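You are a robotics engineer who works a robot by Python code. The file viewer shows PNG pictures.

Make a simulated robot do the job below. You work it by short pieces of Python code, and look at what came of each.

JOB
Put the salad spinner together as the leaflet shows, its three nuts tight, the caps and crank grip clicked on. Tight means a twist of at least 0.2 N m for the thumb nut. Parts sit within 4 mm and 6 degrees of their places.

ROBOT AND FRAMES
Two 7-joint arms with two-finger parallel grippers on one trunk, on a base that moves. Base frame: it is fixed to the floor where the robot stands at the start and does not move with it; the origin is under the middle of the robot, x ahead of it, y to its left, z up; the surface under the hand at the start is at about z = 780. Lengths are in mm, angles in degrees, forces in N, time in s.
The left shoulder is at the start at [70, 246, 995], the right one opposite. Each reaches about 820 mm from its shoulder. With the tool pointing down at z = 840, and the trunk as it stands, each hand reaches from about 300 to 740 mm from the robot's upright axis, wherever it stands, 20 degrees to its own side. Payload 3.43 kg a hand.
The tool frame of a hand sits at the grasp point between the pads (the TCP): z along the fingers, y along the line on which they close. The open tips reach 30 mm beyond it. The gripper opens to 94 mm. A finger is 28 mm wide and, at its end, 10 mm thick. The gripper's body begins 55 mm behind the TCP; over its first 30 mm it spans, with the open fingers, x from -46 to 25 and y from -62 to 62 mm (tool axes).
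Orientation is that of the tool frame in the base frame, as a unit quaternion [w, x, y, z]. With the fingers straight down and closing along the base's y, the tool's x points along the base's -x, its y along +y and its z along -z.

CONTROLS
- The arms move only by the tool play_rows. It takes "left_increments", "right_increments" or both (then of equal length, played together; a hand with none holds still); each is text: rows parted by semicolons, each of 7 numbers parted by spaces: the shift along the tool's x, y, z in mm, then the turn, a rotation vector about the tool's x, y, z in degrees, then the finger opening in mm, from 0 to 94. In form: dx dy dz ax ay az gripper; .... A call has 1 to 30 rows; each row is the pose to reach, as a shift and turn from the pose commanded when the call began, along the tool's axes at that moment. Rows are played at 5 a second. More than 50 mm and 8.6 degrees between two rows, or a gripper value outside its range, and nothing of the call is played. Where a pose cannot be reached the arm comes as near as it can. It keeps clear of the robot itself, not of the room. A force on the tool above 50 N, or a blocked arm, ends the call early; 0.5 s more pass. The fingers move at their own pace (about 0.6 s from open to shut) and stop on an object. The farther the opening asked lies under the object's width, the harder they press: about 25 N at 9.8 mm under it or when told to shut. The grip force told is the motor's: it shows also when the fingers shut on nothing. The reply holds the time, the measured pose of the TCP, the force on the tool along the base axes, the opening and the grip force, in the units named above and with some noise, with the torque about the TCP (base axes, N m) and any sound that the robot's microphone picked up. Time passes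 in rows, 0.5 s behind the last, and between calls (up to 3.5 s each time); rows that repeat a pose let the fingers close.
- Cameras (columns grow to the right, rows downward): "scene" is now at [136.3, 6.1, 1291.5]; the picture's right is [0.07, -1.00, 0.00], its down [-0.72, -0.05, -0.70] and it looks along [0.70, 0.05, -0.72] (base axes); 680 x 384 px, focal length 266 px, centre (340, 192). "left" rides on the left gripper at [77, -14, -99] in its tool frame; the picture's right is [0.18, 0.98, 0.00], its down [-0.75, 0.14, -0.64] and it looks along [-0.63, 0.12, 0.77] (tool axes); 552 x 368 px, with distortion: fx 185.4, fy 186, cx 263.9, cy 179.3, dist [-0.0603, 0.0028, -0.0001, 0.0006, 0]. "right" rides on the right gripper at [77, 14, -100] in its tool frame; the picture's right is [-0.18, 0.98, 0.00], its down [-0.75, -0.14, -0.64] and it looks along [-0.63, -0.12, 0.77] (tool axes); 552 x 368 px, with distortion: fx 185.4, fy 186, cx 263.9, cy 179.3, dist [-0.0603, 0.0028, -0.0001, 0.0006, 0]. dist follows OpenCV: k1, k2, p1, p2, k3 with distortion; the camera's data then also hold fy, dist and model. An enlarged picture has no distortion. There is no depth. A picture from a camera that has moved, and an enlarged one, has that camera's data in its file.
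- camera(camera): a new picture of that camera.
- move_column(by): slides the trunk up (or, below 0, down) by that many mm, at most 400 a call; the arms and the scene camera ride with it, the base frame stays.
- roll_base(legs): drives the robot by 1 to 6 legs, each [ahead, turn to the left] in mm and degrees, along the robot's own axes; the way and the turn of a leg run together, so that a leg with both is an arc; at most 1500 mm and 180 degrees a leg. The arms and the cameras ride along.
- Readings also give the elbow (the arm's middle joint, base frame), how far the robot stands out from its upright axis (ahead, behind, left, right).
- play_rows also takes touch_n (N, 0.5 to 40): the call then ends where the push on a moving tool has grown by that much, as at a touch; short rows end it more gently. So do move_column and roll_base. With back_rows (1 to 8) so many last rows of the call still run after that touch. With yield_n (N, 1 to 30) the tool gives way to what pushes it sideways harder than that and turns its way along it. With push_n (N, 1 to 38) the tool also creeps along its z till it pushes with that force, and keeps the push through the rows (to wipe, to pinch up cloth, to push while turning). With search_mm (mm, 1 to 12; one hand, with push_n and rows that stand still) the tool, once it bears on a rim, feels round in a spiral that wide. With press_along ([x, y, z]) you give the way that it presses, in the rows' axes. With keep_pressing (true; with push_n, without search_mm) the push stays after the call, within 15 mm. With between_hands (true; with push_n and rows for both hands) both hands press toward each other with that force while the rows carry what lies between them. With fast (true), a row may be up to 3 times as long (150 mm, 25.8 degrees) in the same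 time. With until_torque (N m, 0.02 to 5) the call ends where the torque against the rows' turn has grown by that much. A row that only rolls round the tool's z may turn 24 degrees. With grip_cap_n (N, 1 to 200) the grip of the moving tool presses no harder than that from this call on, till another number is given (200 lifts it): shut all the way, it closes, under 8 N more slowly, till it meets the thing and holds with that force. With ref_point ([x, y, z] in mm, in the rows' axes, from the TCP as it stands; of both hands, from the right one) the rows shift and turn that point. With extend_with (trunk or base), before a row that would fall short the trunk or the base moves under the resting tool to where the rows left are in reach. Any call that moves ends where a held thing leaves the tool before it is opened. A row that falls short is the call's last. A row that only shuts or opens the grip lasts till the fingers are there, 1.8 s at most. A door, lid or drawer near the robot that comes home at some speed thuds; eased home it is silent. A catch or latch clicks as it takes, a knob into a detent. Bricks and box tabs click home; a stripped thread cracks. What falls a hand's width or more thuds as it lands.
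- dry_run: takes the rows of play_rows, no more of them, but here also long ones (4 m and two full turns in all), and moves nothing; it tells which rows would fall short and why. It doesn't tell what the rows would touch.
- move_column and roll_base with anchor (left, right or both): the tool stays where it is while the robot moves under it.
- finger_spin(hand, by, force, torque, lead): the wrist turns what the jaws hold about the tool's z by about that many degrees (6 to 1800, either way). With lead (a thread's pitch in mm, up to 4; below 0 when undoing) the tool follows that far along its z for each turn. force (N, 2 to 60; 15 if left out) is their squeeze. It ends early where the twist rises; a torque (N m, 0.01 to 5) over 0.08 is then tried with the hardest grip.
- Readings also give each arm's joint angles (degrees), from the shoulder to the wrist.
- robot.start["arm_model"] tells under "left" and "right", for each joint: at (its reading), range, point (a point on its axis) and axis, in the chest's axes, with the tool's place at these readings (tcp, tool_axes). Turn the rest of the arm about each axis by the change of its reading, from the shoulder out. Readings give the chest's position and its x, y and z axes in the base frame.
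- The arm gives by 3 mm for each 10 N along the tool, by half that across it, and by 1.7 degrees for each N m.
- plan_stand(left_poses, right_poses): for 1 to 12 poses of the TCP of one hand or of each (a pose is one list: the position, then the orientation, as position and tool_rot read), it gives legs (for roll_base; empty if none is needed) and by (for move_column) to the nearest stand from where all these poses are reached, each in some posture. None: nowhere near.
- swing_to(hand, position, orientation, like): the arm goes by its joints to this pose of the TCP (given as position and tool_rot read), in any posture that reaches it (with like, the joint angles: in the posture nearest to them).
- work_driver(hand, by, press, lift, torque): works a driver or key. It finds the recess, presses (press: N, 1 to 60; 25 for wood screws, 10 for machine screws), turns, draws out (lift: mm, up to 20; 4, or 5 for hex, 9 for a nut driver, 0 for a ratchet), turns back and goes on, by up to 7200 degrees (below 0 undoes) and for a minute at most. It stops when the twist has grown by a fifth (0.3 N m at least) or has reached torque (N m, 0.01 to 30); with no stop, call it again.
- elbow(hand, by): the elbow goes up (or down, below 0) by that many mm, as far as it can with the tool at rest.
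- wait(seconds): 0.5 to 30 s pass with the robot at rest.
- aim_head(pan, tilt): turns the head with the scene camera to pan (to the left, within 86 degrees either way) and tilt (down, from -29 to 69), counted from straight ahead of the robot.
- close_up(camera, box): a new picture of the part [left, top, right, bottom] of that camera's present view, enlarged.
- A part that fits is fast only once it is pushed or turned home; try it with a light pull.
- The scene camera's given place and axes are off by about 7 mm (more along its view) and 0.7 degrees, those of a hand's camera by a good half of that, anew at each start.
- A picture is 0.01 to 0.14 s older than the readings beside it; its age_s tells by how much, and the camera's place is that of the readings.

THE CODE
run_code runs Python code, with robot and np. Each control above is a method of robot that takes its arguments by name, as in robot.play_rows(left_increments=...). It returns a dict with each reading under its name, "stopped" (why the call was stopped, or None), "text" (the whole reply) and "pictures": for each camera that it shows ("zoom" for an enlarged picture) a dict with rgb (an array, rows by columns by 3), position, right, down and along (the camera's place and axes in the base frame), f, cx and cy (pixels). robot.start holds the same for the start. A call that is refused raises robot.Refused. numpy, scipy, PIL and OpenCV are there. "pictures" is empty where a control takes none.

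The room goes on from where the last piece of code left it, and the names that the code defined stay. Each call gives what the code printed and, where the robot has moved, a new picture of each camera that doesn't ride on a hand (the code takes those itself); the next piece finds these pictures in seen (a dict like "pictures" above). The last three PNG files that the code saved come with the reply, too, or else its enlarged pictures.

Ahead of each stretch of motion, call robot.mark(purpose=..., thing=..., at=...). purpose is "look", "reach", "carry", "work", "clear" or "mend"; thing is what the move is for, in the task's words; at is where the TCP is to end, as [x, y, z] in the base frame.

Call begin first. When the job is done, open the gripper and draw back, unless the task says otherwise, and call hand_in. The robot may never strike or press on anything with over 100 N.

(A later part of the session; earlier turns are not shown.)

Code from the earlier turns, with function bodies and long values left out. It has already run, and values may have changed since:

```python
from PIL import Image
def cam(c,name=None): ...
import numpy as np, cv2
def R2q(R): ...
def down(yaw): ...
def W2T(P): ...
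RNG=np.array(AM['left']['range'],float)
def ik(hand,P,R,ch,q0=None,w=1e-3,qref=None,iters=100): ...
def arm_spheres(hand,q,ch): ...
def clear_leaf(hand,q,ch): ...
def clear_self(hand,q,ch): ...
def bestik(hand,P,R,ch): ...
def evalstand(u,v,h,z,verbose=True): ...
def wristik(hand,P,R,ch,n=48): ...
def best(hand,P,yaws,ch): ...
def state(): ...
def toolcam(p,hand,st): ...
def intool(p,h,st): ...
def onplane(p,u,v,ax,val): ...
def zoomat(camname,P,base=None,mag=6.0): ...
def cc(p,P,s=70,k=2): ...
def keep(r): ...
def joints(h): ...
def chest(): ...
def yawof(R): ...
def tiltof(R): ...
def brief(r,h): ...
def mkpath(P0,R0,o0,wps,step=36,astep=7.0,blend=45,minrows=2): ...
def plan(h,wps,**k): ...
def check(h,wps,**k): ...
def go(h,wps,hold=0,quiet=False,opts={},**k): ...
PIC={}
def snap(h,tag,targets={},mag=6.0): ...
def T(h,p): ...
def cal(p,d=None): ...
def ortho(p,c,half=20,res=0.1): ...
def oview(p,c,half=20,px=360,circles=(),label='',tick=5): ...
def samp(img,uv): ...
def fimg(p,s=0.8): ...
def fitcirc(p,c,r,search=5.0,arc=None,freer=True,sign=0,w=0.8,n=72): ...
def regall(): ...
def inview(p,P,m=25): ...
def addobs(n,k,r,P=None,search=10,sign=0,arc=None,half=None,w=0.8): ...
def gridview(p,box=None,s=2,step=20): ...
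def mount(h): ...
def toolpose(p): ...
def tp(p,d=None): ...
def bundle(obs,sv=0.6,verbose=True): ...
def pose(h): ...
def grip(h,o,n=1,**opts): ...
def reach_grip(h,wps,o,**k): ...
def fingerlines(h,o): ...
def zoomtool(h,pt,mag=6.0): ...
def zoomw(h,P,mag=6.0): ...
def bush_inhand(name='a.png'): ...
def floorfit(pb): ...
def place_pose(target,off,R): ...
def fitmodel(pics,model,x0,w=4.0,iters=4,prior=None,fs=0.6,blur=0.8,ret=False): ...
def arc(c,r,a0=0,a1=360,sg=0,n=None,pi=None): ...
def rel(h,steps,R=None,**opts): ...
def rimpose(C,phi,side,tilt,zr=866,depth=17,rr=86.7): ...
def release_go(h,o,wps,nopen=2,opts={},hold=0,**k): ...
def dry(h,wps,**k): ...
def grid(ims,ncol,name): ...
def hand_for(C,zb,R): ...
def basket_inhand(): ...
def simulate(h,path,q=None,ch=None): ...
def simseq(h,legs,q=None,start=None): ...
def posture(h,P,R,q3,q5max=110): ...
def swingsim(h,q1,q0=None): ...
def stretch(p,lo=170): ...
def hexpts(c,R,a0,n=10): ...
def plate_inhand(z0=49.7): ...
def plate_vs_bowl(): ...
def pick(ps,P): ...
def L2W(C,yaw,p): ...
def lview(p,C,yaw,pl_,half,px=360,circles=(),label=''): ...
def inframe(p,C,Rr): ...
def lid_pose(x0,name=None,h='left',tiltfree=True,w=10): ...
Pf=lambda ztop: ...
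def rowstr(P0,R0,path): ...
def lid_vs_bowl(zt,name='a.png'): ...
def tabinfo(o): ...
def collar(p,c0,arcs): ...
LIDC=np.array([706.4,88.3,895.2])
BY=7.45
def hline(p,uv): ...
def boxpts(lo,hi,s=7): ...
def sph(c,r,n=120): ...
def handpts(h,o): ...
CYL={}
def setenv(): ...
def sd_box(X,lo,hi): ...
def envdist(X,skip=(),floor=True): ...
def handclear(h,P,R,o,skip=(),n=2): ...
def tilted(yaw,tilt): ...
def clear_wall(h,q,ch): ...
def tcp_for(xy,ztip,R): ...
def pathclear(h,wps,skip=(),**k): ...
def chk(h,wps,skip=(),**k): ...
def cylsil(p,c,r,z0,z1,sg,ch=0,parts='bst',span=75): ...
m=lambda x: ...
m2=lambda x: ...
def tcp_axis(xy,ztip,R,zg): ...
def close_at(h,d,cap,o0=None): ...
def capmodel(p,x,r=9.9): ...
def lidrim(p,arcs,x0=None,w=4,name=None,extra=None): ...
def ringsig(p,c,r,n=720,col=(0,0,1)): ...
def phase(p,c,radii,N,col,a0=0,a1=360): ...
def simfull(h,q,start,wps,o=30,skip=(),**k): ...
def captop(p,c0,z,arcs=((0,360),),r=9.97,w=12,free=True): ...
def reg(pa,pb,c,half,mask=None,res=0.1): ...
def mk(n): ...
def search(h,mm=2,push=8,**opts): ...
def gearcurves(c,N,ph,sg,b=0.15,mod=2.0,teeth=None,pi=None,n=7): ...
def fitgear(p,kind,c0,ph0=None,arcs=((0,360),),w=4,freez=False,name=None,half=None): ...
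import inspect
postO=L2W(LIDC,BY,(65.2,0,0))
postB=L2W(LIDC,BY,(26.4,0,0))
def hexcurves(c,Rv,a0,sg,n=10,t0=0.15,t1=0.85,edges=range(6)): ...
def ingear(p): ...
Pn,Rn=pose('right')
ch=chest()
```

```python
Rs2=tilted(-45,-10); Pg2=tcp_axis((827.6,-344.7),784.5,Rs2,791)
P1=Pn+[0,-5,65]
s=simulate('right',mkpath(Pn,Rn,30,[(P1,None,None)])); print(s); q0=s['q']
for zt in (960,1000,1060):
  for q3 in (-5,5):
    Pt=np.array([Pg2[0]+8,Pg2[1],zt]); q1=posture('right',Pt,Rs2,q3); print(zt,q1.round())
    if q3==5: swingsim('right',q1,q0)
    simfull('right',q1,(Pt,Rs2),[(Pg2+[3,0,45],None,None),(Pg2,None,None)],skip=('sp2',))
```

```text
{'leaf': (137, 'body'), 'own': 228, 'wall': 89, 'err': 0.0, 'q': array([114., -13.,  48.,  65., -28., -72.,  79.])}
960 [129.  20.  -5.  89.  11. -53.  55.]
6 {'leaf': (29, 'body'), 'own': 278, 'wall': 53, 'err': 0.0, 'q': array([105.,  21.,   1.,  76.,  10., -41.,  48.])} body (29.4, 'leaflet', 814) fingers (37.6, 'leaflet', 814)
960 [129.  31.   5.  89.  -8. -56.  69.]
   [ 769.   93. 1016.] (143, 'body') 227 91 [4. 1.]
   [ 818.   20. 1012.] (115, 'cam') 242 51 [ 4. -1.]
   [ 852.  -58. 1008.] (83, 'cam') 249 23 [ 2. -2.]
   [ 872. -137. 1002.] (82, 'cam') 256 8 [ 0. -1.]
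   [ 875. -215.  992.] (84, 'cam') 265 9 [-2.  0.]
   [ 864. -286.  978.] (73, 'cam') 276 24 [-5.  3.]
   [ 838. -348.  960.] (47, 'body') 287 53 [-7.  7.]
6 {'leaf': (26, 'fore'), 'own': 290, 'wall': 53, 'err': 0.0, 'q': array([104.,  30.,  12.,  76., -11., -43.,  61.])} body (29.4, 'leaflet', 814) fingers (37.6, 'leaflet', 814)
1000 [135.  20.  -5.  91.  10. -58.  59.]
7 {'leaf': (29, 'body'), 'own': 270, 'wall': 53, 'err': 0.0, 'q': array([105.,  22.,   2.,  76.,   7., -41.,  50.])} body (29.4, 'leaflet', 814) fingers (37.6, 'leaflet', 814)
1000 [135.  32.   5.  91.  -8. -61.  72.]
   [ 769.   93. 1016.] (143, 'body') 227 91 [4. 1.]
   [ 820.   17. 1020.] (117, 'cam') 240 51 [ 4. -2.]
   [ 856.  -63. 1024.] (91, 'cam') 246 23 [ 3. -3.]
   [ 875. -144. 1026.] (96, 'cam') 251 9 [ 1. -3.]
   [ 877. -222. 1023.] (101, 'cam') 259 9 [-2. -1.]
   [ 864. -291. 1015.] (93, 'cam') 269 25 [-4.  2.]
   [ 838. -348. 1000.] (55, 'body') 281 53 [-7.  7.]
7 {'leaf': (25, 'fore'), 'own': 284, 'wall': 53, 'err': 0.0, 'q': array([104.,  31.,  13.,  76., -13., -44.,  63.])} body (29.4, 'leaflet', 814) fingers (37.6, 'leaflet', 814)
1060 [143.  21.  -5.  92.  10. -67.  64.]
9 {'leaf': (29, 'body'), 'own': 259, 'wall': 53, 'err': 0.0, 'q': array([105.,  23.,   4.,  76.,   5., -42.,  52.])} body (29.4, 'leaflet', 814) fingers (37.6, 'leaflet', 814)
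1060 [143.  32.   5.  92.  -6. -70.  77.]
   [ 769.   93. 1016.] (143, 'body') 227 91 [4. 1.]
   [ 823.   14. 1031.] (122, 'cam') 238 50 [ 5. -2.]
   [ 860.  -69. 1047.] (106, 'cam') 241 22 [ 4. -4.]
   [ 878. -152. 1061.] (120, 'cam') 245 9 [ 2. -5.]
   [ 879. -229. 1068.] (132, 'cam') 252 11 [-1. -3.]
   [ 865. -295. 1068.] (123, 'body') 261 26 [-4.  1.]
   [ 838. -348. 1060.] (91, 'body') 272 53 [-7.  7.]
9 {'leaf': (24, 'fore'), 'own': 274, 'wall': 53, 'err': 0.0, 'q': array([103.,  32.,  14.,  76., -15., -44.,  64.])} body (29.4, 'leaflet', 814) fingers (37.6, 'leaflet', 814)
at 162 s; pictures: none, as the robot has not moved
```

```python
Pm=np.array([795,-215,1045.]); Rm=tilted(-25,-4)
wps=[(Pn+[0,0,45],None,30),((775,60,1030),None,None),(Pm,Rm,None)]
q0=simfull('right',joints('right'),(Pn,Rn),wps,o=30,skip=('sp2','orHex','orPin','orHub'),step=42,astep=8)
Pt=np.array([Pg2[0]+6,Pg2[1],960]); q1=posture('right',Pt,Rs2,-3); print(q1.round()); swingsim('right',q1,q0)
simfull('right',q1,(Pt,Rs2),[(Pg2+[3,0,45],None,None),(Pg2,None,None)],skip=('sp2',))
# rows only, low transit
for zz in (1000,1030,1060):
    wps=[(Pn+[0,0,45],None,30),((775,60,zz),None,None),((815,-230,zz),Rs2,None),((Pg2[0]+8,Pg2[1],zz-40),Rs2,None),(Pg2+[3,0,45],None,None),(Pg2,None,None)]
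    simfull('right',joints('right'),(Pn,Rn),wps,o=30,skip=('sp2','orHex','orPin','orHub'),step=42,astep=8)
```

```text
11 {'leaf': (70, 'body'), 'own': 219, 'wall': 85, 'err': 0.0, 'q': array([137.,  30.,  26., 103., -28., -66.,  89.])} body (61.4, 'leaflet', 1043) fingers (17.4, 'orange', 954)
[130.  23.  -2.  90.   6. -53.  59.]
   [ 796. -220. 1042.] (68, 'body') 237 83 [-4.  1.]
   [ 798. -238. 1023.] (56, 'body') 244 74 [-7.  2.]
   [ 803. -256. 1006.] (47, 'body') 252 67 [-9.  4.]
   [ 809. -276.  991.] (43, 'body') 259 61 [-10.   5.]
   [ 816. -298.  978.] (41, 'body') 265 58 [-10.   6.]
   [ 826. -322.  968.] (43, 'body') 271 56 [-9.  7.]
   [ 836. -348.  960.] (45, 'body') 277 55 [-7.  7.]
6 {'leaf': (29, 'body'), 'own': 280, 'wall': 55, 'err': 0.0, 'q': array([105.,  24.,   4.,  76.,   4., -42.,  52.])} body (29.4, 'leaflet', 814) fingers (37.6, 'leaflet', 814)
18 {'leaf': (17, 'fore'), 'own': 231, 'wall': 54, 'err': 0.0, 'q': array([100.,  39.,  24.,  76., -29., -48.,  74.])} body (29.4, 'leaflet', 814) fingers (17.5, 'orange', 954)
19 {'leaf': (17, 'fore'), 'own': 226, 'wall': 54, 'err': 0.0, 'q': array([100.,  39.,  25.,  76., -30., -49.,  74.])} body (29.4, 'leaflet', 814) fingers (17.5, 'orange', 954)
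20 {'leaf': (17, 'fore'), 'own': 221, 'wall': 54, 'err': 0.0, 'q': array([100.,  39.,  26.,  76., -31., -49.,  75.])} body (29.4, 'leaflet', 814) fingers (17.4, 'orange', 954)
at 162 s; pictures: none, as the robot has not moved
```

```python
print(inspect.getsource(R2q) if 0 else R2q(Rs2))
robot.mark(purpose='clear',thing='orange gear',at=[float(v) for v in Pm])
wps=[(Pn+[0,0,45],None,30),((775,60,1030),None,None),(Pm,Rm,None)]
release_go('right',30,wps,nopen=2,step=42,astep=8)
swingsim('right',q1)
zs=zoomw('scene',(postO[0]-20,postO[1],905)); PIC['S13']={'lid':zs}; Image.fromarray(zs['rgb']).resize((1360,768),Image.BICUBIC).save('b.png')
```

```text
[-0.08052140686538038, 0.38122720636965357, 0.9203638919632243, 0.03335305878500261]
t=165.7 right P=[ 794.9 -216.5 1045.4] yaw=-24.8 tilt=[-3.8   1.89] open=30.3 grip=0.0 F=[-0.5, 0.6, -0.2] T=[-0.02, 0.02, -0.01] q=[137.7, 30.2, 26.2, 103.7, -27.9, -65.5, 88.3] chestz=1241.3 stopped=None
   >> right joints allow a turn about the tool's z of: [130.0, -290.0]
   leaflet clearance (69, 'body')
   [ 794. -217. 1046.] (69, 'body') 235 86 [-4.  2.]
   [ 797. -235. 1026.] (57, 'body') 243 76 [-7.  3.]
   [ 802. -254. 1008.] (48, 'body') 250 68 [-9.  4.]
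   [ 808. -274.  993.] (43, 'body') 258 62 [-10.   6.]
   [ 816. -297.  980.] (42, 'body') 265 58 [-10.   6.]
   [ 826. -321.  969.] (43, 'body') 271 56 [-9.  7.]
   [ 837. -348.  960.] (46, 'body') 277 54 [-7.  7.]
at 166 s; pictures: scene, b.png
```

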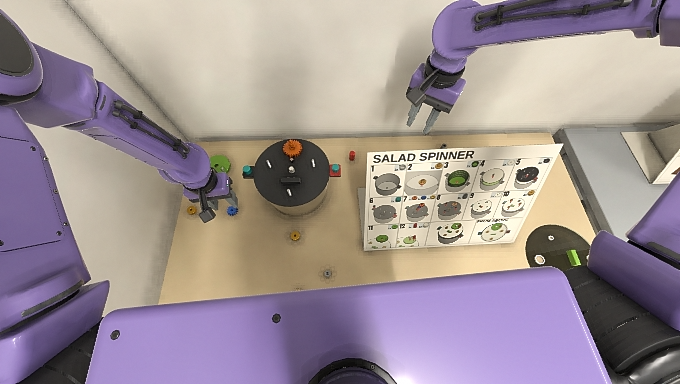

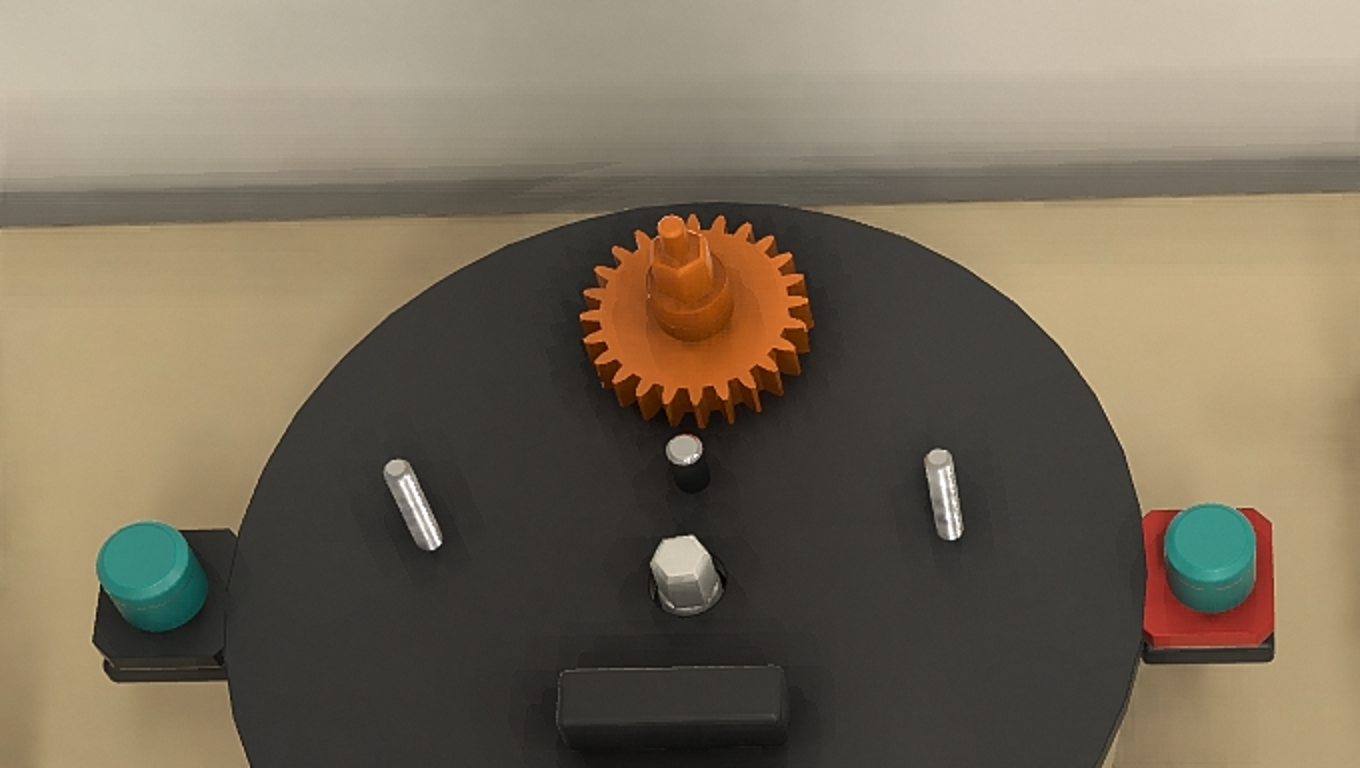

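```python
g=cal(zs)
x=lidrim(g,[(-75,-25,1),(25,75,1),(-150,-105,1),(105,150,1)],w=8)
dz=x[2]-LIDC[2]; pO=L2W(x,BY,(65.2,0,0)); print(pO)
xo=fitgear(g,'orange',(pO[0],pO[1],x[2]+10),ph0=11.3,arcs=((-130,-30),(50,150)),name='a.png')
print(phase(g,(xo[0],xo[1],x[2]+10),[23,24,25],24,(1,0,-1),150,230))
Pl,Rl=pose('left'); print(Pl,yawof(Rl),tiltof(Rl))
zb=zoomw('left',(614.5,264.5,790),5); PIC['L14']={'blue':zb,'base':cam('left')}; PIC['L14']['base']['cam']='left'
xb=fitgear(cal(zb),'blue',(614.5,264.5,790),ph0=-10.8,freez=True,name='b.png')
Image.fromarray(PIC['L14']['base']['rgb']).resize((1104,736)).save('c.png')
```

```text
fit [708.1   89.31 892.54] sd [0.61 0.29 0.8 ] rms px 0.19 ok 55/94
[772.74  97.77 892.54]
  fit [773.09  98.18  11.25   0.25 902.54] sd [0.05 0.08 0.11 0.05 0.  ] rms px 0.29 ok 196/196
(np.float64(-3.589868075634748), np.float64(18.53688806535733))
[615.32 263.96 861.84] 14.860825794674478 [ 0.07 -0.07]
  fit [614.98 263.71 -10.76   0.34 789.98] sd [0.58 0.25 0.07 0.05 1.32] rms px 0.18 ok 195/196
at 166 s; pictures: b.png, c.png
```

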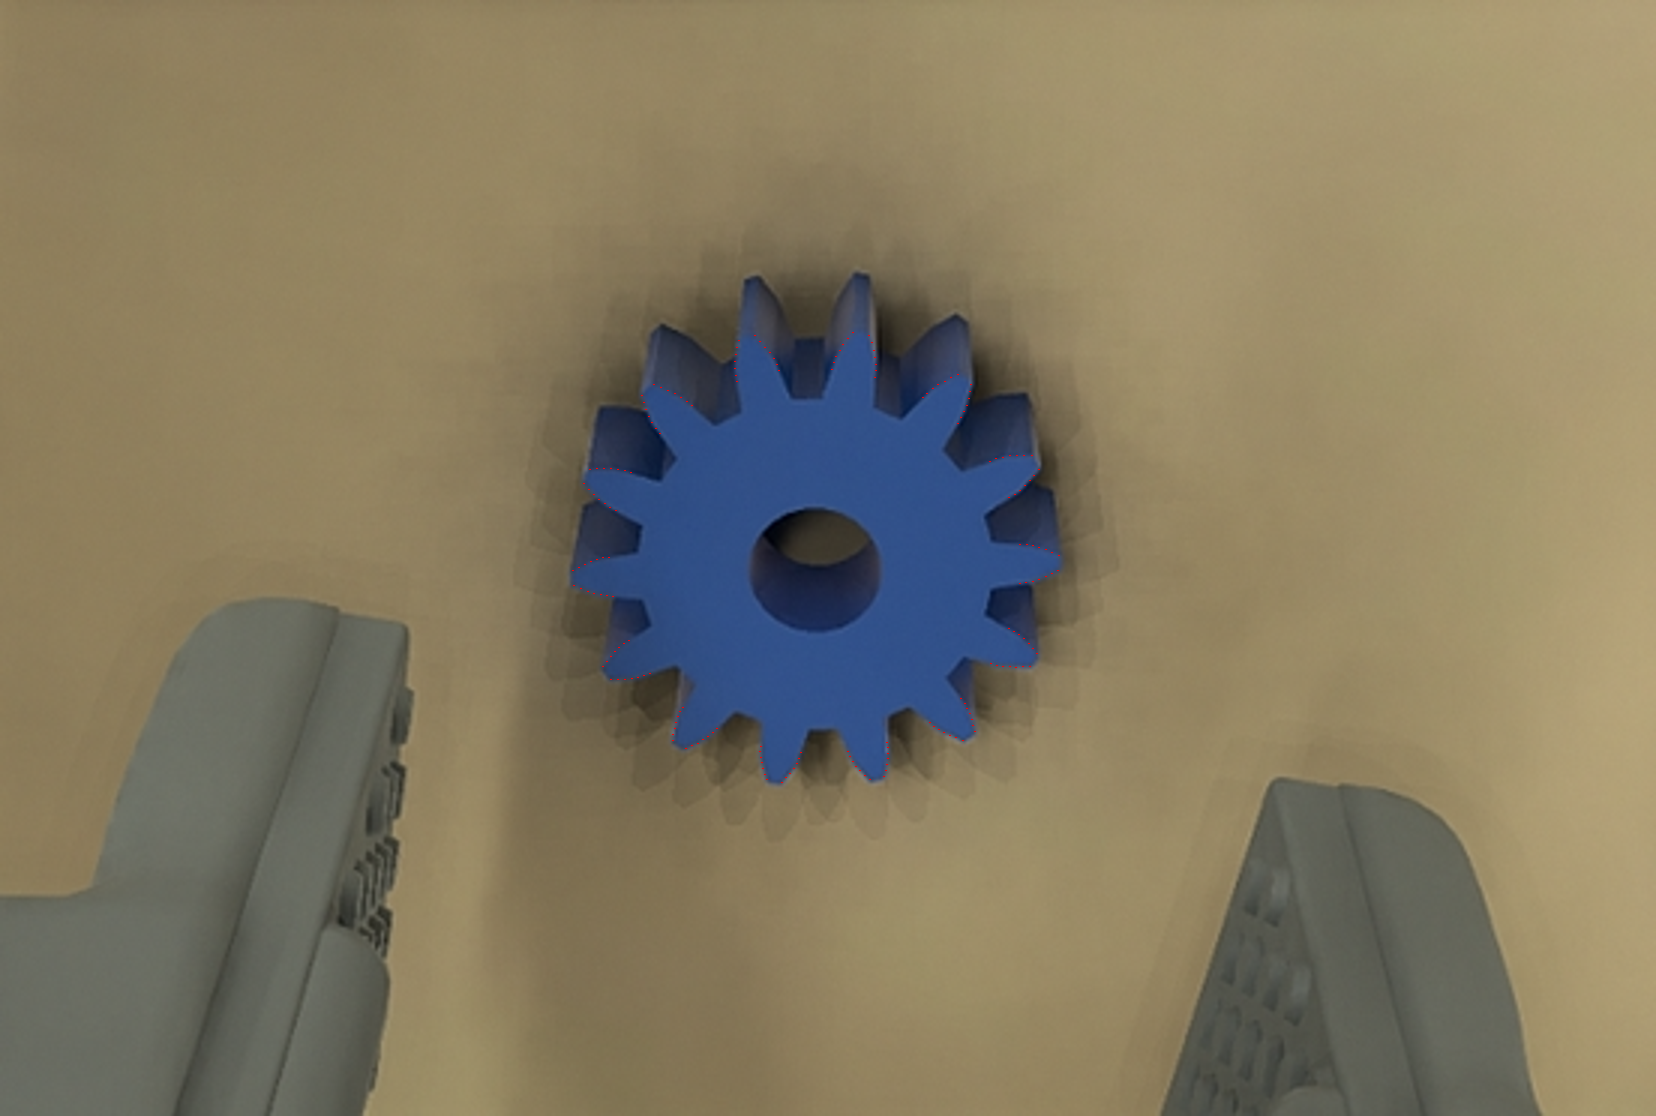

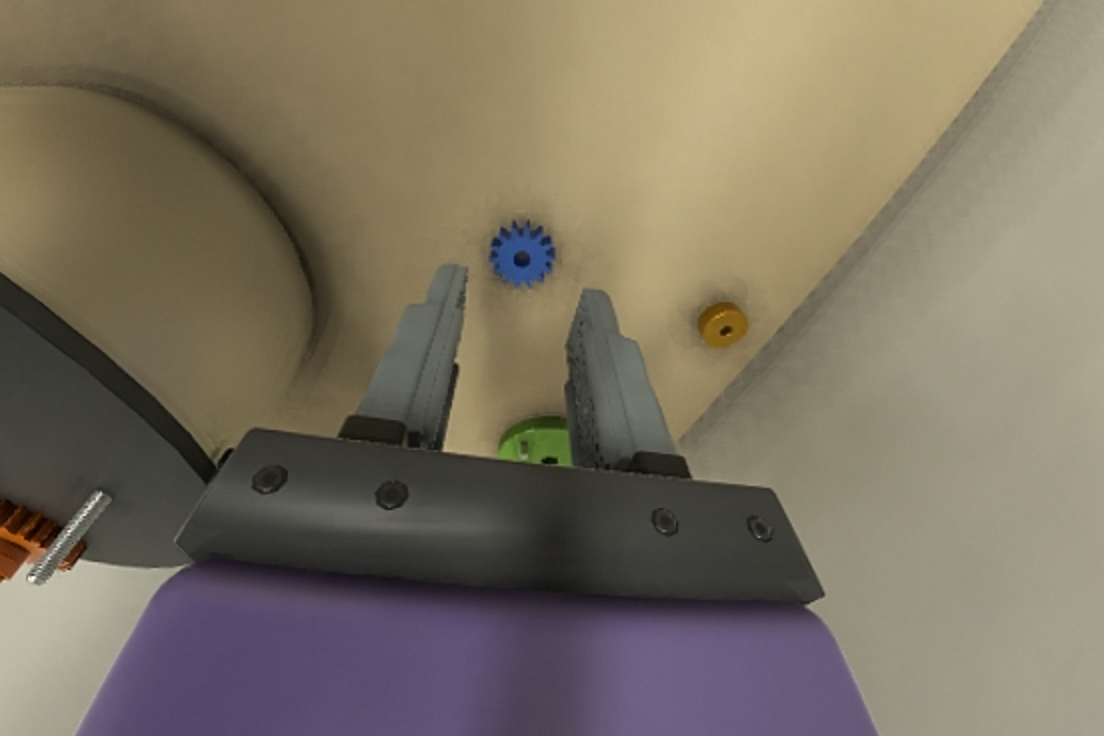

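```python
yb=xb[2]+360/14; Rb=down(yb); print(yb)
Pgb=np.array([xb[0],xb[1],812.4])-3*np.array([np.cos(np.radians(yb)),np.sin(np.radians(yb)),0])
wps=[(Pgb+[0,0,8],Rb,42)]
if chk('left',wps+[(Pgb,Rb,42)],skip=('blue',),step=20):
    robot.mark(purpose='reach',thing='blue gear',at=[float(v) for v in Pgb])
    go('left',[(Pgb+[0,0,15],Rb,42),(Pgb+[0,0,1.0],Rb,42)],hold=1,step=20)
    zb=zoomw('left',(614.5,264.5,790),5)
    xb2=fitgear(cal(zb),'blue',(xb[0],xb[1],790),ph0=-10.8,freez=True,name='b.png')
    Pl,Rl=pose('left'); print(Pl,yawof(Rl),tiltof(Rl), Rl.T@(np.array([xb2[0],xb2[1],xb2[4]-10])-Pl))
```

```text
14.958956166325557
(5, {'leaf': (299, 'body'), 'own': 226, 'wall': 113, 'err': 0.0, 'q': array([114.,   9.,  -1., 108., -21.,  -8.,  19.])}, 'every row is in reach') ('body', (19.8, 'tab', 3), 'fingers', (38.6, 'tab', 0))
t=167.2 left P=[613.5 264.2 811.8] yaw=14.8 tilt=[ 0.01 -0.11] open=41.9 grip=0.1 F=[0.3, -0.1, 0.4] T=[0.01, 0.01, 0.0] q=[114.3, 8.8, -1.2, 107.9, -20.4, -7.7, 18.8] chestz=1241.3 stopped=None
   >> left joints allow a turn about the tool's z of: [240.0, -230.0]
   leaflet clearance (301, 'body')
  fit [614.52 263.49 -10.76   0.35 790.37] sd [0.53 0.23 0.06 0.04 0.81] rms px 0.20 ok 194/196
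[611.95 262.93 812.78] 14.95267284004814 [-0.    0.13] [-2.61 -0.2  32.4 ]
at 167 s; pictures: scene, b.png
```

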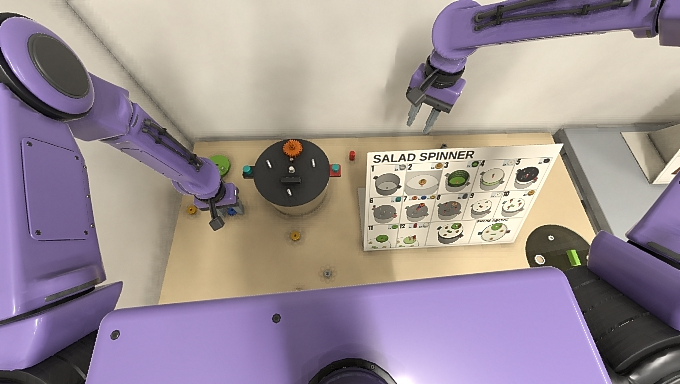

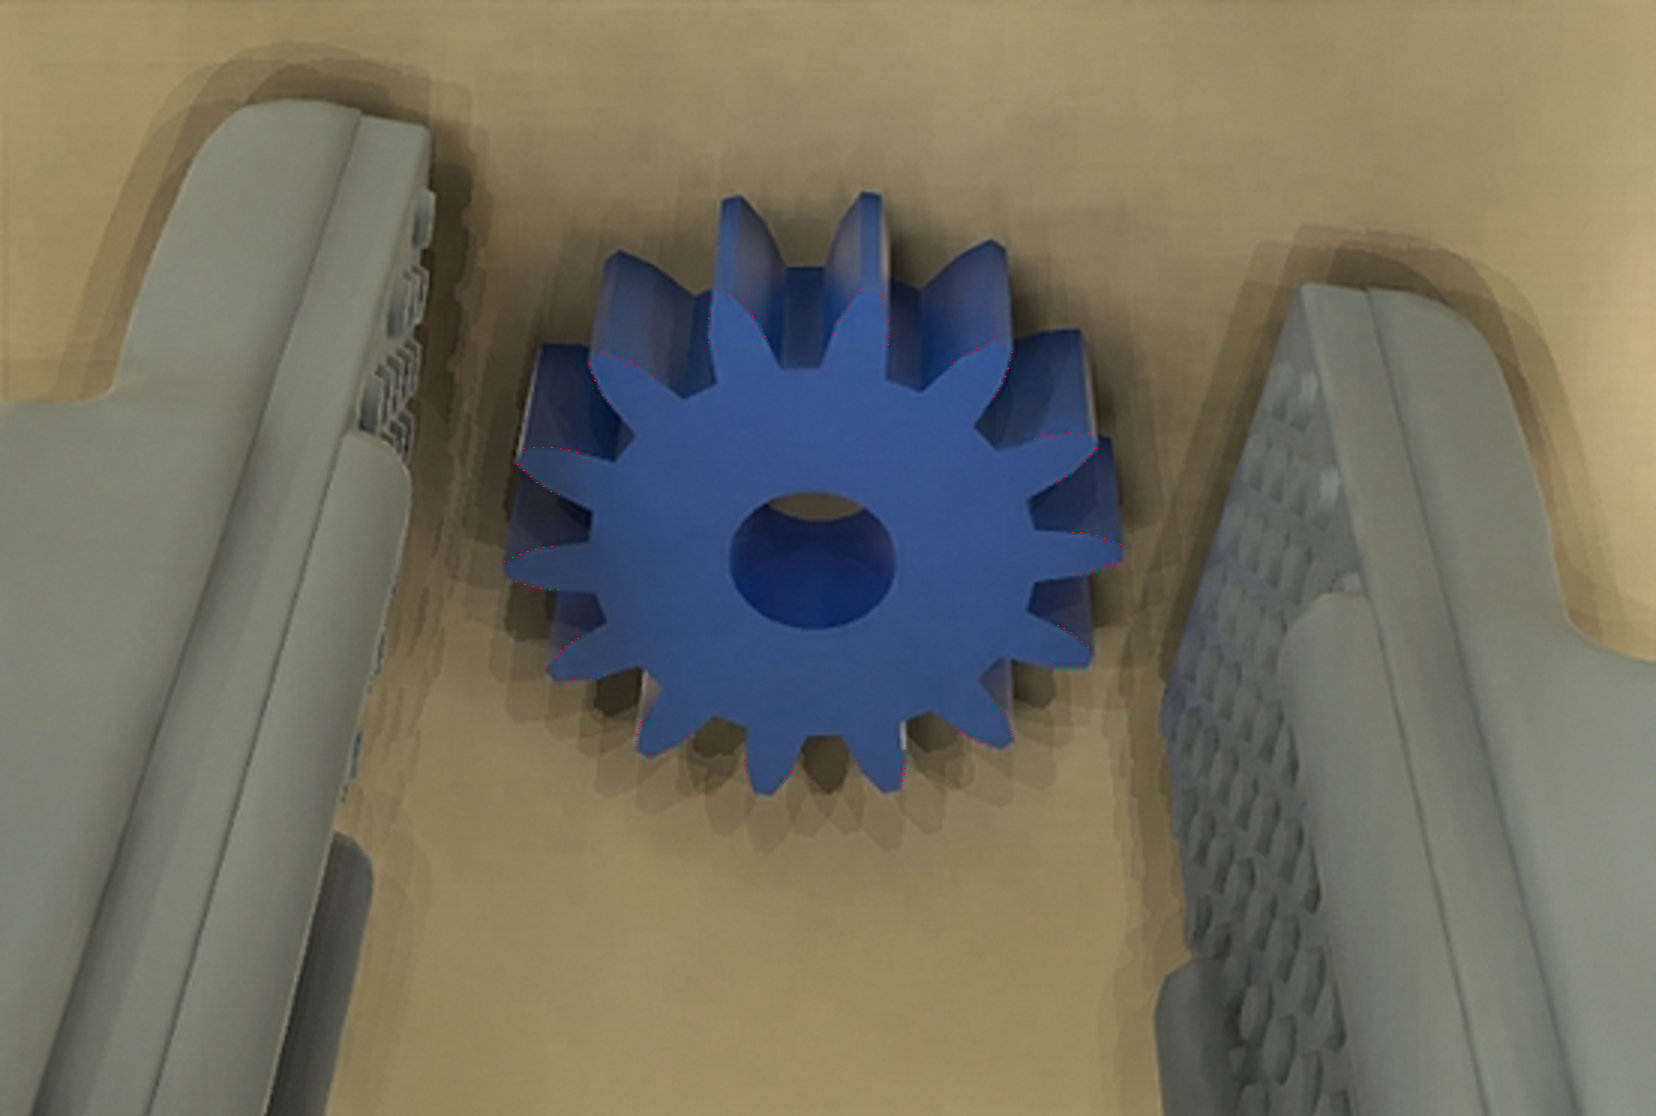

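```python
close_at('left',(0,-0.1,0),10)
zb=zoomtool('left',(-2.6,0,22.4),5)
def inhand(p,off,R0=down(0)):
    """picture in the frame of a part held upright at 'off' (tool frame) when the tool has orientation R0"""
    return inframe(tp(p),off,R0.T)
bl_t=np.array([-2.6,0,32.4])
xi=fitgear(inhand(zb,bl_t),'blue',(0,0,10),ph0=0,freez=True,name='b.png')
Pl,Rl=pose('left')
Rpb=down(13.65); Ppb=place_pose((postB[0],postB[1],908.3+38),bl_t,Rpb)
wps=[(Pl+[0,0,40],None,None),(Pl+[0,0,185],None,None),(Ppb+[-10,20,18],Rpb,None),(Ppb,Rpb,None)]
chk('left',wps,skip=('blue',),step=36)
```

```text
t=168.4 left P=[613.5 263.7 811.7] yaw=14.8 tilt=[ 0.01 -0.11] open=30.3 grip=9.2 F=[0.2, 0.3, 0.2] T=[0.0, 0.02, 0.0] q=[114.3, 8.7, -1.2, 107.9, -20.3, -7.6, 18.9] chestz=1241.3 stopped=None
   >> left_mean force: [-0.28, 0.17, 0.15]
   >> right_mean force: [0.08, 0.29, -0.04]
   >> left joints allow a turn about the tool's z of: [240.0, -230.0]
  fit [ 0.46 -0.19  0.05  0.33  9.64] sd [0.64 0.09 0.07 0.05 0.91] rms px 0.32 ok 176/196
(13, {'leaf': (124, 'body'), 'own': 176, 'wall': 115, 'err': 0.0, 'q': array([135.,  -9.,  18.,  98.,  -0., -42.,  41.])}, 'every row is in reach') ('body', (20.0, 'tab', 0), 'fingers', (25.9, 'orPin', 12))
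at 168 s; pictures: scene, b.png
```

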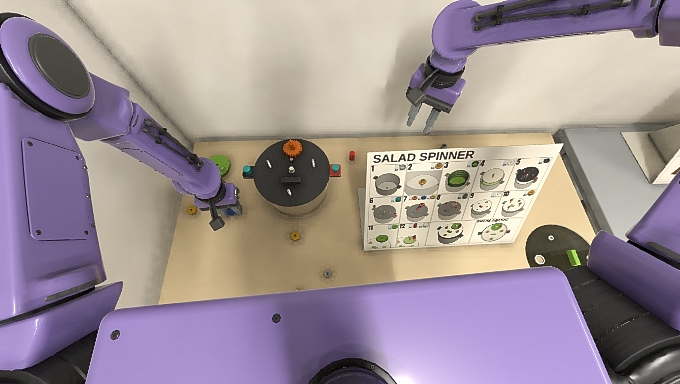

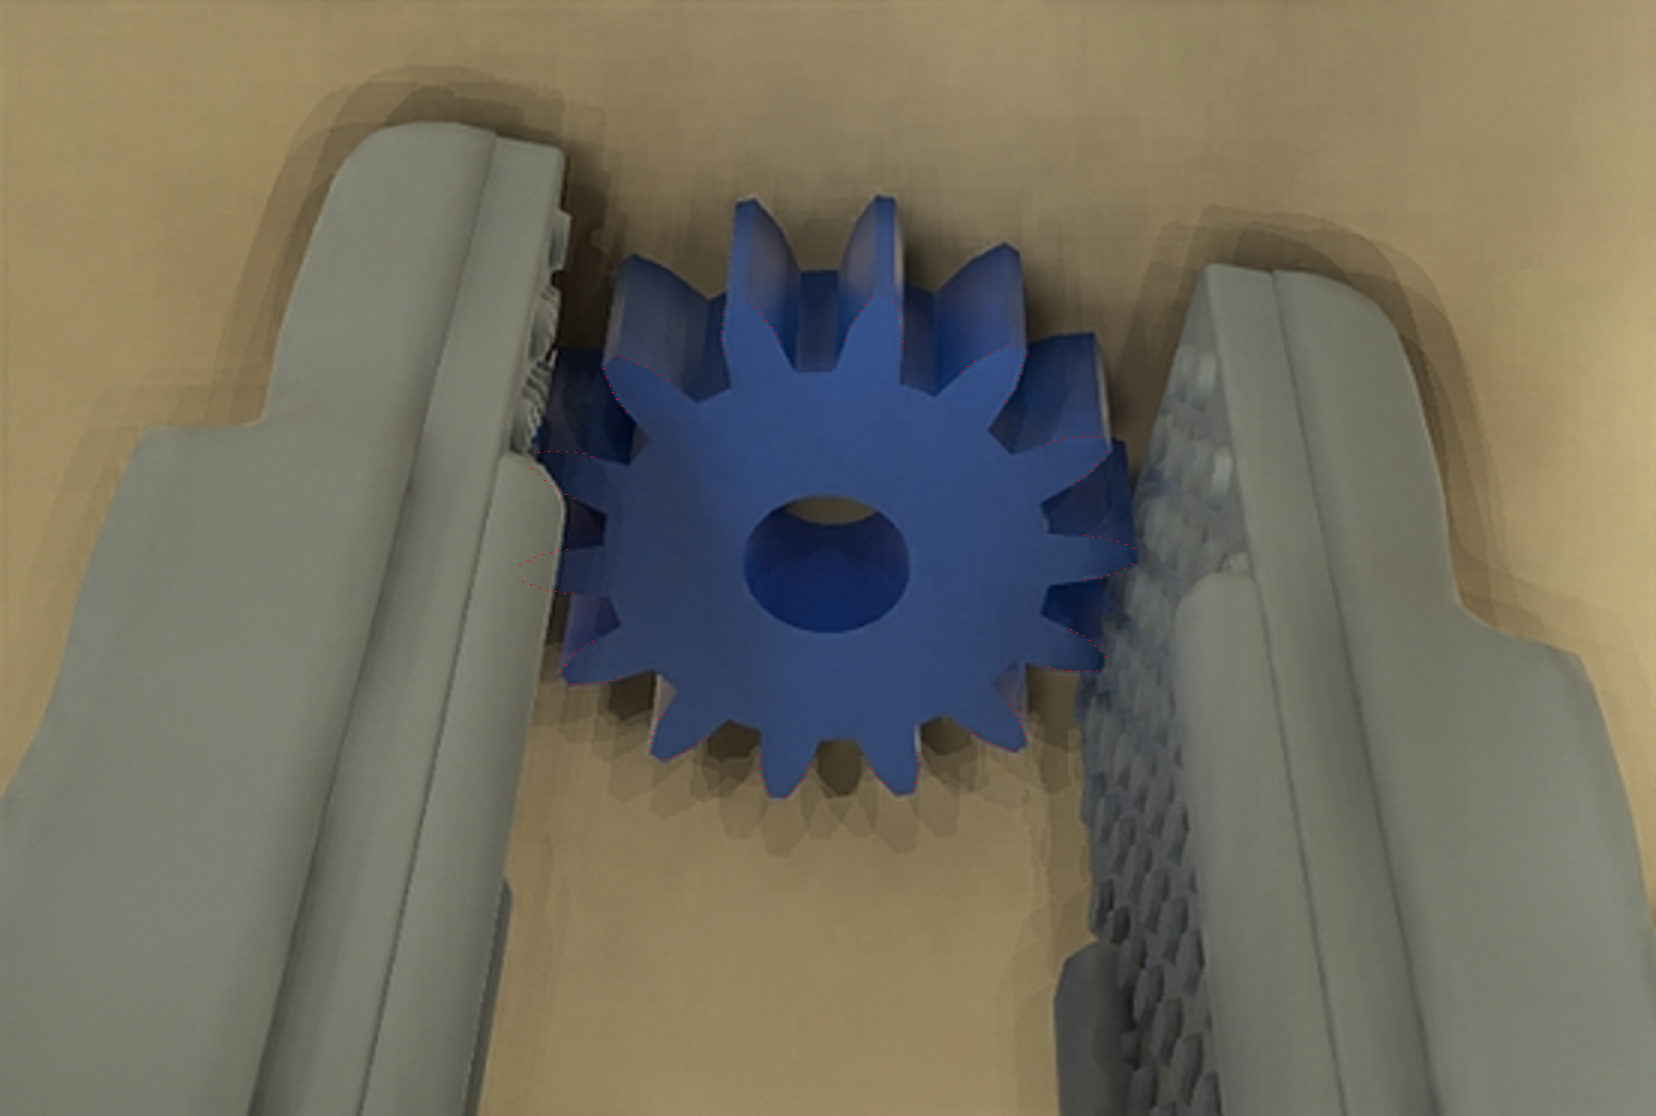

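```python
robot.mark(purpose='carry',thing='blue gear',at=[float(v) for v in place_pose(postB,bl_t,Rpb)])
go('left',wps,hold=1,step=36)
d=snap('left','L15'); b=cal(d['base'])
x=lidrim(b,[(-130,-102,1),(-78,-45,1),(45,78,1),(105,130,1)],name='a.png')
dz=x[2]-LIDC[2]
z1=zoomw('left',(postB[0],postB[1],912),4.5); d['pB']=z1
cB=fitcirc(cal(z1),np.array([postB[0],postB[1],908.3+dz]),4,search=4); print(cB)
xi=fitgear(inhand(z1,bl_t),'blue',(0,0,10),ph0=0,freez=False)
Pl,Rl=pose('left'); print('gear bottom',Pl+Rl@bl_t,yawof(Rl),tiltof(Rl))
Image.fromarray(z1['rgb']).resize((1104,736),Image.BICUBIC).save('c.png')
```

```text
t=171.6 left P=[731.8  91.7 978.5] yaw=13.9 tilt=[-0.21 -0.14] open=30.3 grip=8.3 F=[-0.3, -0.6, -0.5] T=[0.03, 0.01, 0.0] q=[134.5, -8.8, 17.7, 98.1, 0.2, -42.7, 40.8] chestz=1240.6 stopped=None
   >> left joints allow a turn about the tool's z of: [260.0, -40.0]
   leaflet clearance (125, 'body')
  fit [707.8   87.96 894.06] sd [0.35 0.19 0.28] rms px 0.12 ok 50/58
(array([734.21,  91.89, 907.16]), np.float64(3.997719366687645), 0.06774616827231116, 0.9861111111111112)
  fit [ 0.2  -0.24 -0.09  0.34 10.  ] sd [0.04 0.04 0.12 0.03 0.  ] rms px 0.40 ok 89/196
gear bottom [734.74  93.33 945.71] 14.004674738917261 [-0.17 -0.14]
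at 172 s; pictures: scene, a.png, c.png
```

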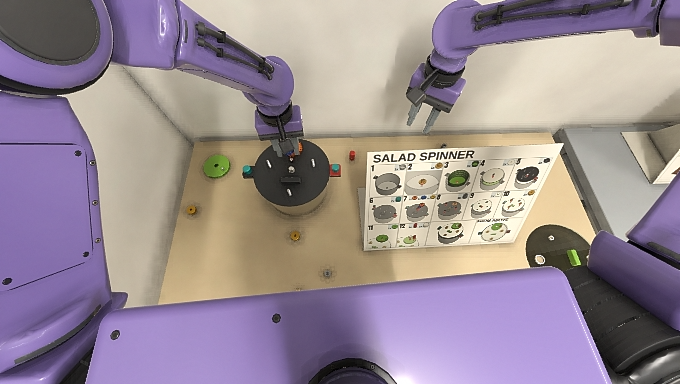

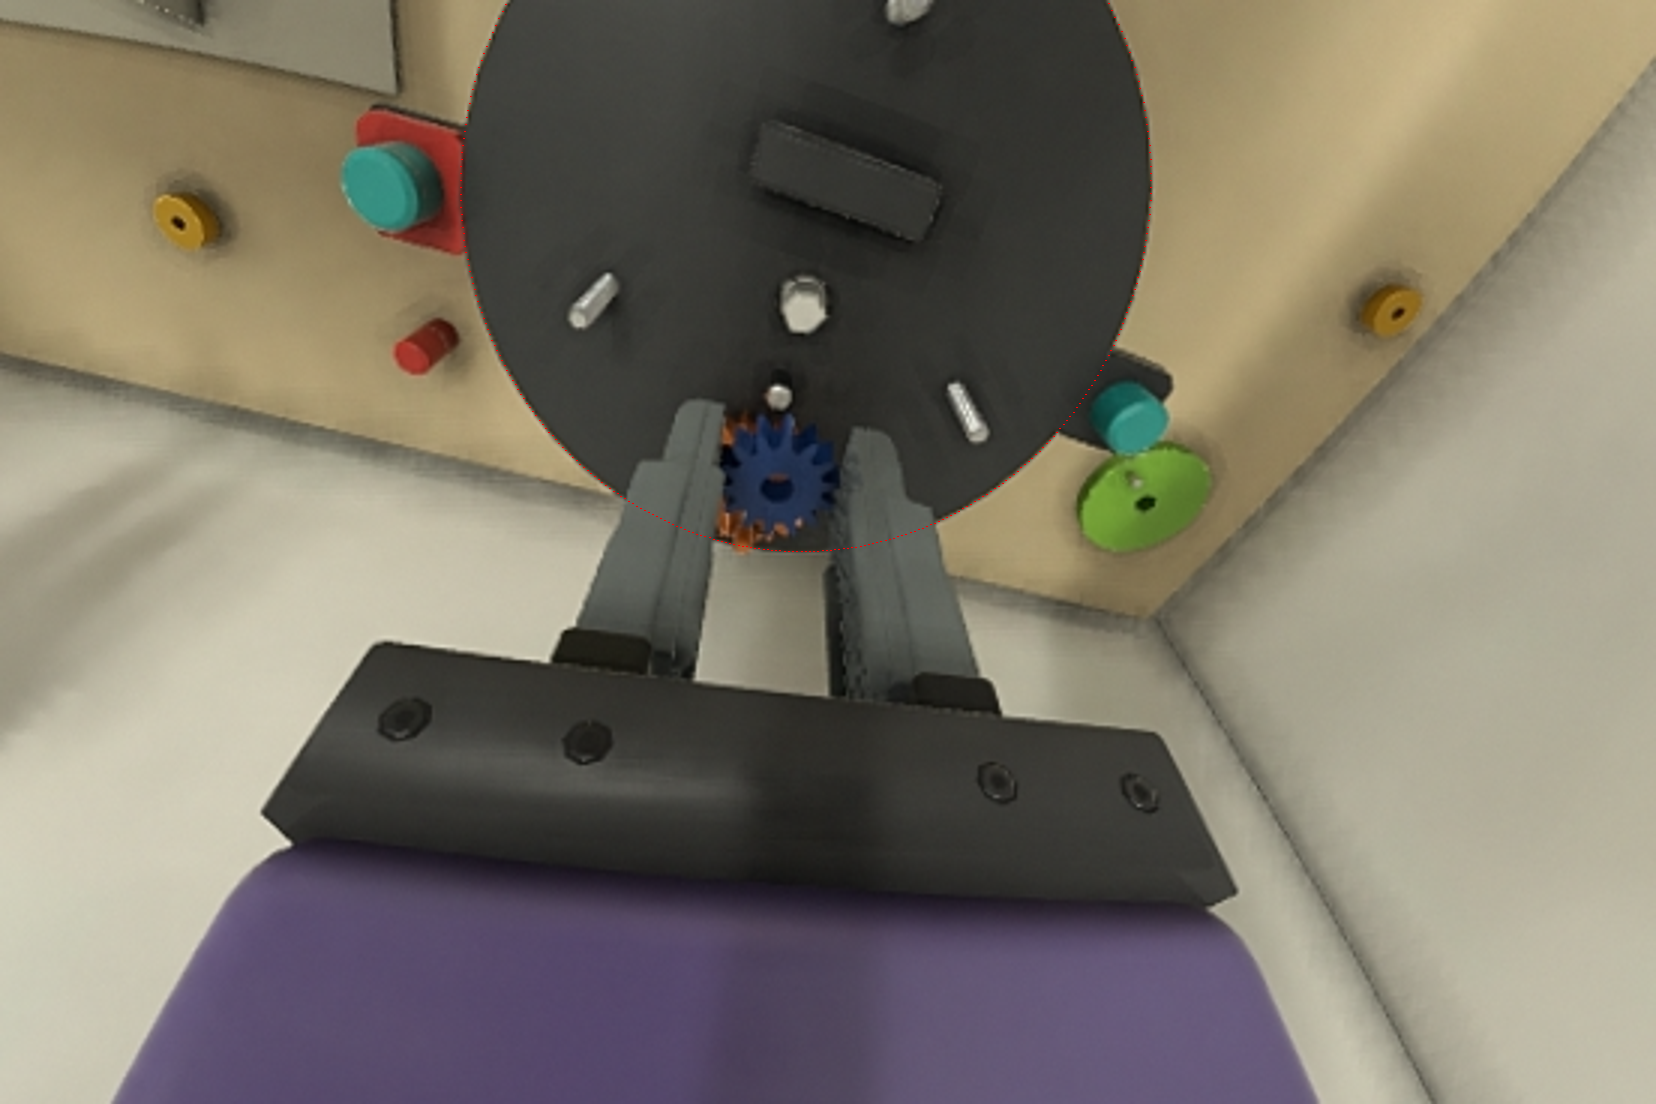

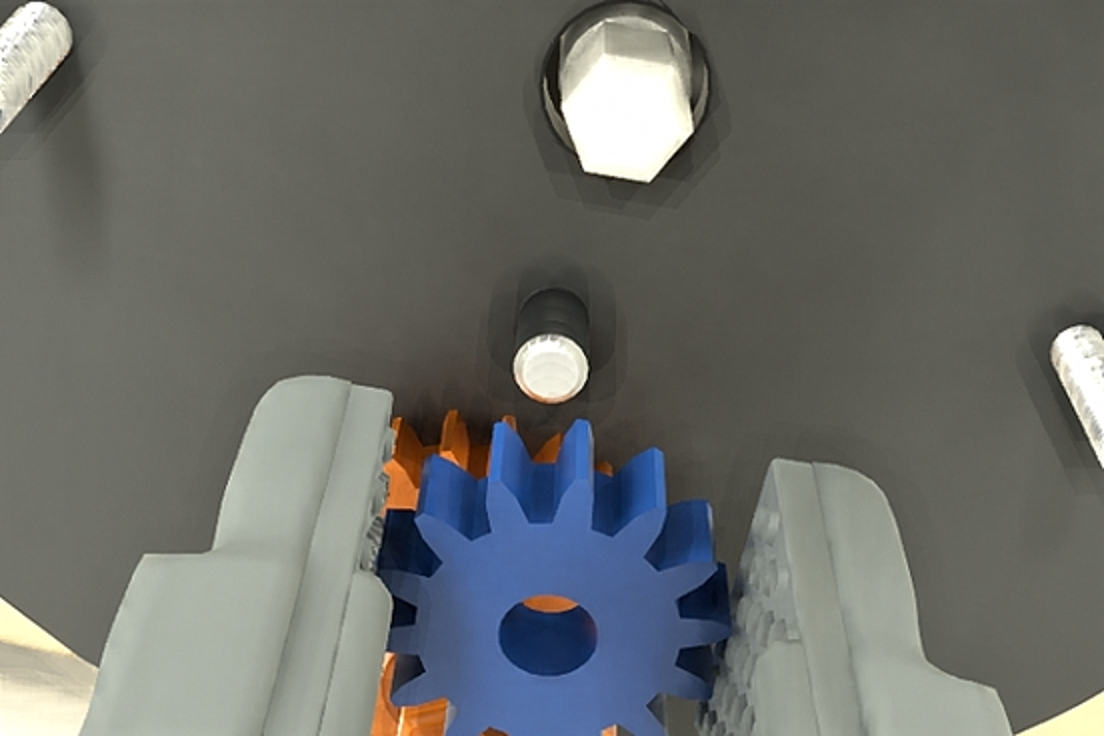

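```python
bl_t=np.array([-2.8,-0.24,32.4])
xh1=fitmodel(cal(z1),lambda x:hexcurves((x[0],x[1],907+dz),x[2],x[3],-1,edges=(0,3,4,5)),[707.7,88.3,6.8,45.3],w=8,iters=5)
dB=cB[0][:2]-xh1[:2]; print(dB)
Pp=place_pose(cB[0]+[0,0,2.5],bl_t,Rpb)
go('left',[(Pp,Rpb,None)],hold=1,step=16)
d=snap('left','L16'); b=cal(d['base'])
x=lidrim(b,[(-130,-102,1),(-78,-50,1),(50,78,1),(105,130,1)])
dz=x[2]-LIDC[2]
z1=zoomw('left',(postB[0]-3,postB[1],912),4); d['pB']=z1
xh2=fitmodel(cal(z1),lambda x:hexcurves((x[0],x[1],907+dz),x[2],x[3],-1,edges=(0,3,4,5)),[x[0],x[1]+0.3,6.8,45.3],w=8,iters=5)
Pl,Rl=pose('left'); print('gear bottom',Pl+Rl@bl_t,'post',xh2[:2]+dB,908.3+dz,yawof(Rl),tiltof(Rl))
Image.fromarray(z1['rgb']).resize((1104,736),Image.BICUBIC).save('c.png')
```

```text
fit [707.24  88.06   6.67  45.05] sd [0.08 0.05 0.06 1.35] rms px 0.16 ok 39/40
[26.96  3.83]
t=172.8 left P=[730.7  91.1 943.1] yaw=13.6 tilt=[ 0.35 -0.07] open=30.3 grip=8.5 F=[0.3, 0.4, -0.2] T=[0.01, 0.01, 0.0] q=[129.6, -10.6, 16.3, 96.9, -1.5, -37.6, 39.5] chestz=1240.6 stopped=None
   >> left joints allow a turn about the tool's z of: [260.0, -40.0]
   leaflet clearance (123, 'body')
  fit [707.31  87.14 893.72] sd [0.33 0.16 0.21] rms px 0.14 ok 47/54
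  fit [706.83  87.03   6.65  44.66] sd [0.08 0.05 0.06 1.36] rms px 0.17 ok 39/40
gear bottom [732.95  90.96 909.35] post [733.79  90.86] 906.8206705270167 13.462202495642225 [ 0.11 -0.  ]
at 173 s; pictures: scene, c.png
```

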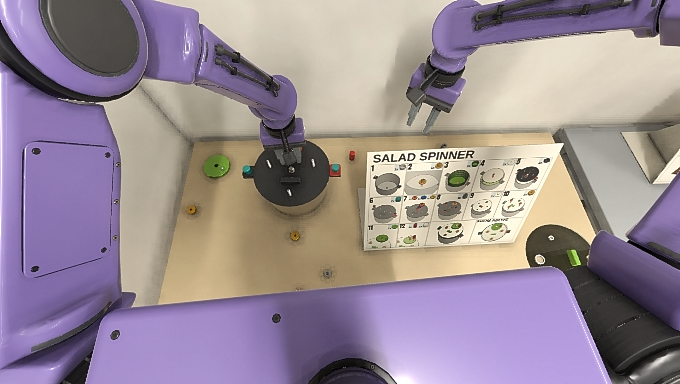

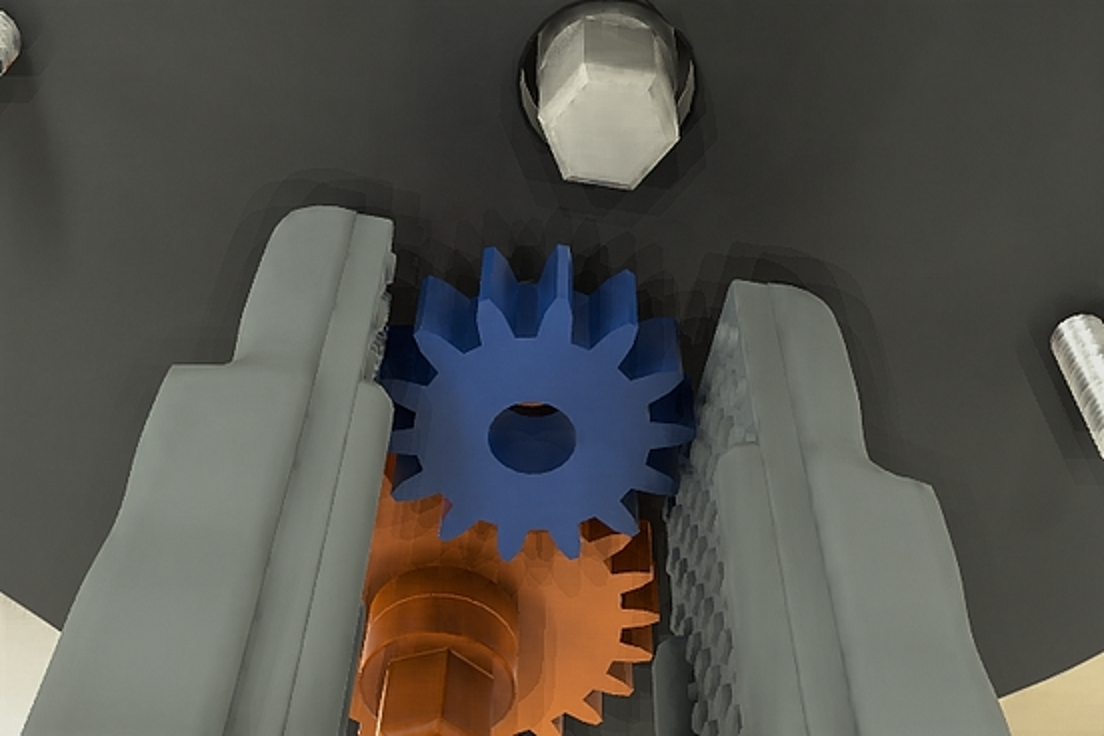

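```python
r=rel('left',[(0.75,-0.1,-0.5,0.15),(0.75,-0.1,-3,0.15),(0.75,-0.1,-6,0.15),(0.75,-0.1,-9,0.15),(0.75,-0.1,-12,0.15),(0.75,-0.1,-14,0.15),(0.75,-0.1,-15.5,0.15),(0.75,-0.1,-16.8,0.15)],touch_n=3)
Pl,Rl=pose('left'); print('gear bottom',Pl+Rl@bl_t)
z1=zoomw('left',(postB[0]-3,postB[1],905),4)
xi=fitgear(inhand(z1,bl_t),'blue',(0,0,10),ph0=0,freez=False)
Image.fromarray(z1['rgb']).resize((1104,736),Image.BICUBIC).save('c.png')
```

```text
t=175.0 left P=[729.2  90.7 926.8] yaw=13.6 tilt=[ 0.35 -0.07] open=30.3 grip=8.6 F=[0.2, -0.5, -0.5] T=[0.02, 0.01, 0.01] q=[127.4, -11.3, 15.6, 95.9, -1.9, -36.1, 39.1] chestz=1240.6 stopped=stopped in row 8 (left hand): the force on the tool changed by as much as was asked; the commanded pose now lies on the row's line, as far along as the tool got
   >> left joints allow a turn about the tool's z of: [260.0, -40.0]
   >> stopped in row 8 (left hand): the force on the tool changed by as much as was asked; the commanded pose now lies on the row's line, as far along as the tool got
gear bottom [733.59  91.38 895.02]
  fit [ 0.02  0.06  0.04  0.33 10.  ] sd [0.03 0.03 0.09 0.02 0.  ] rms px 0.29 ok 158/196
at 175 s; pictures: scene, c.png
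```

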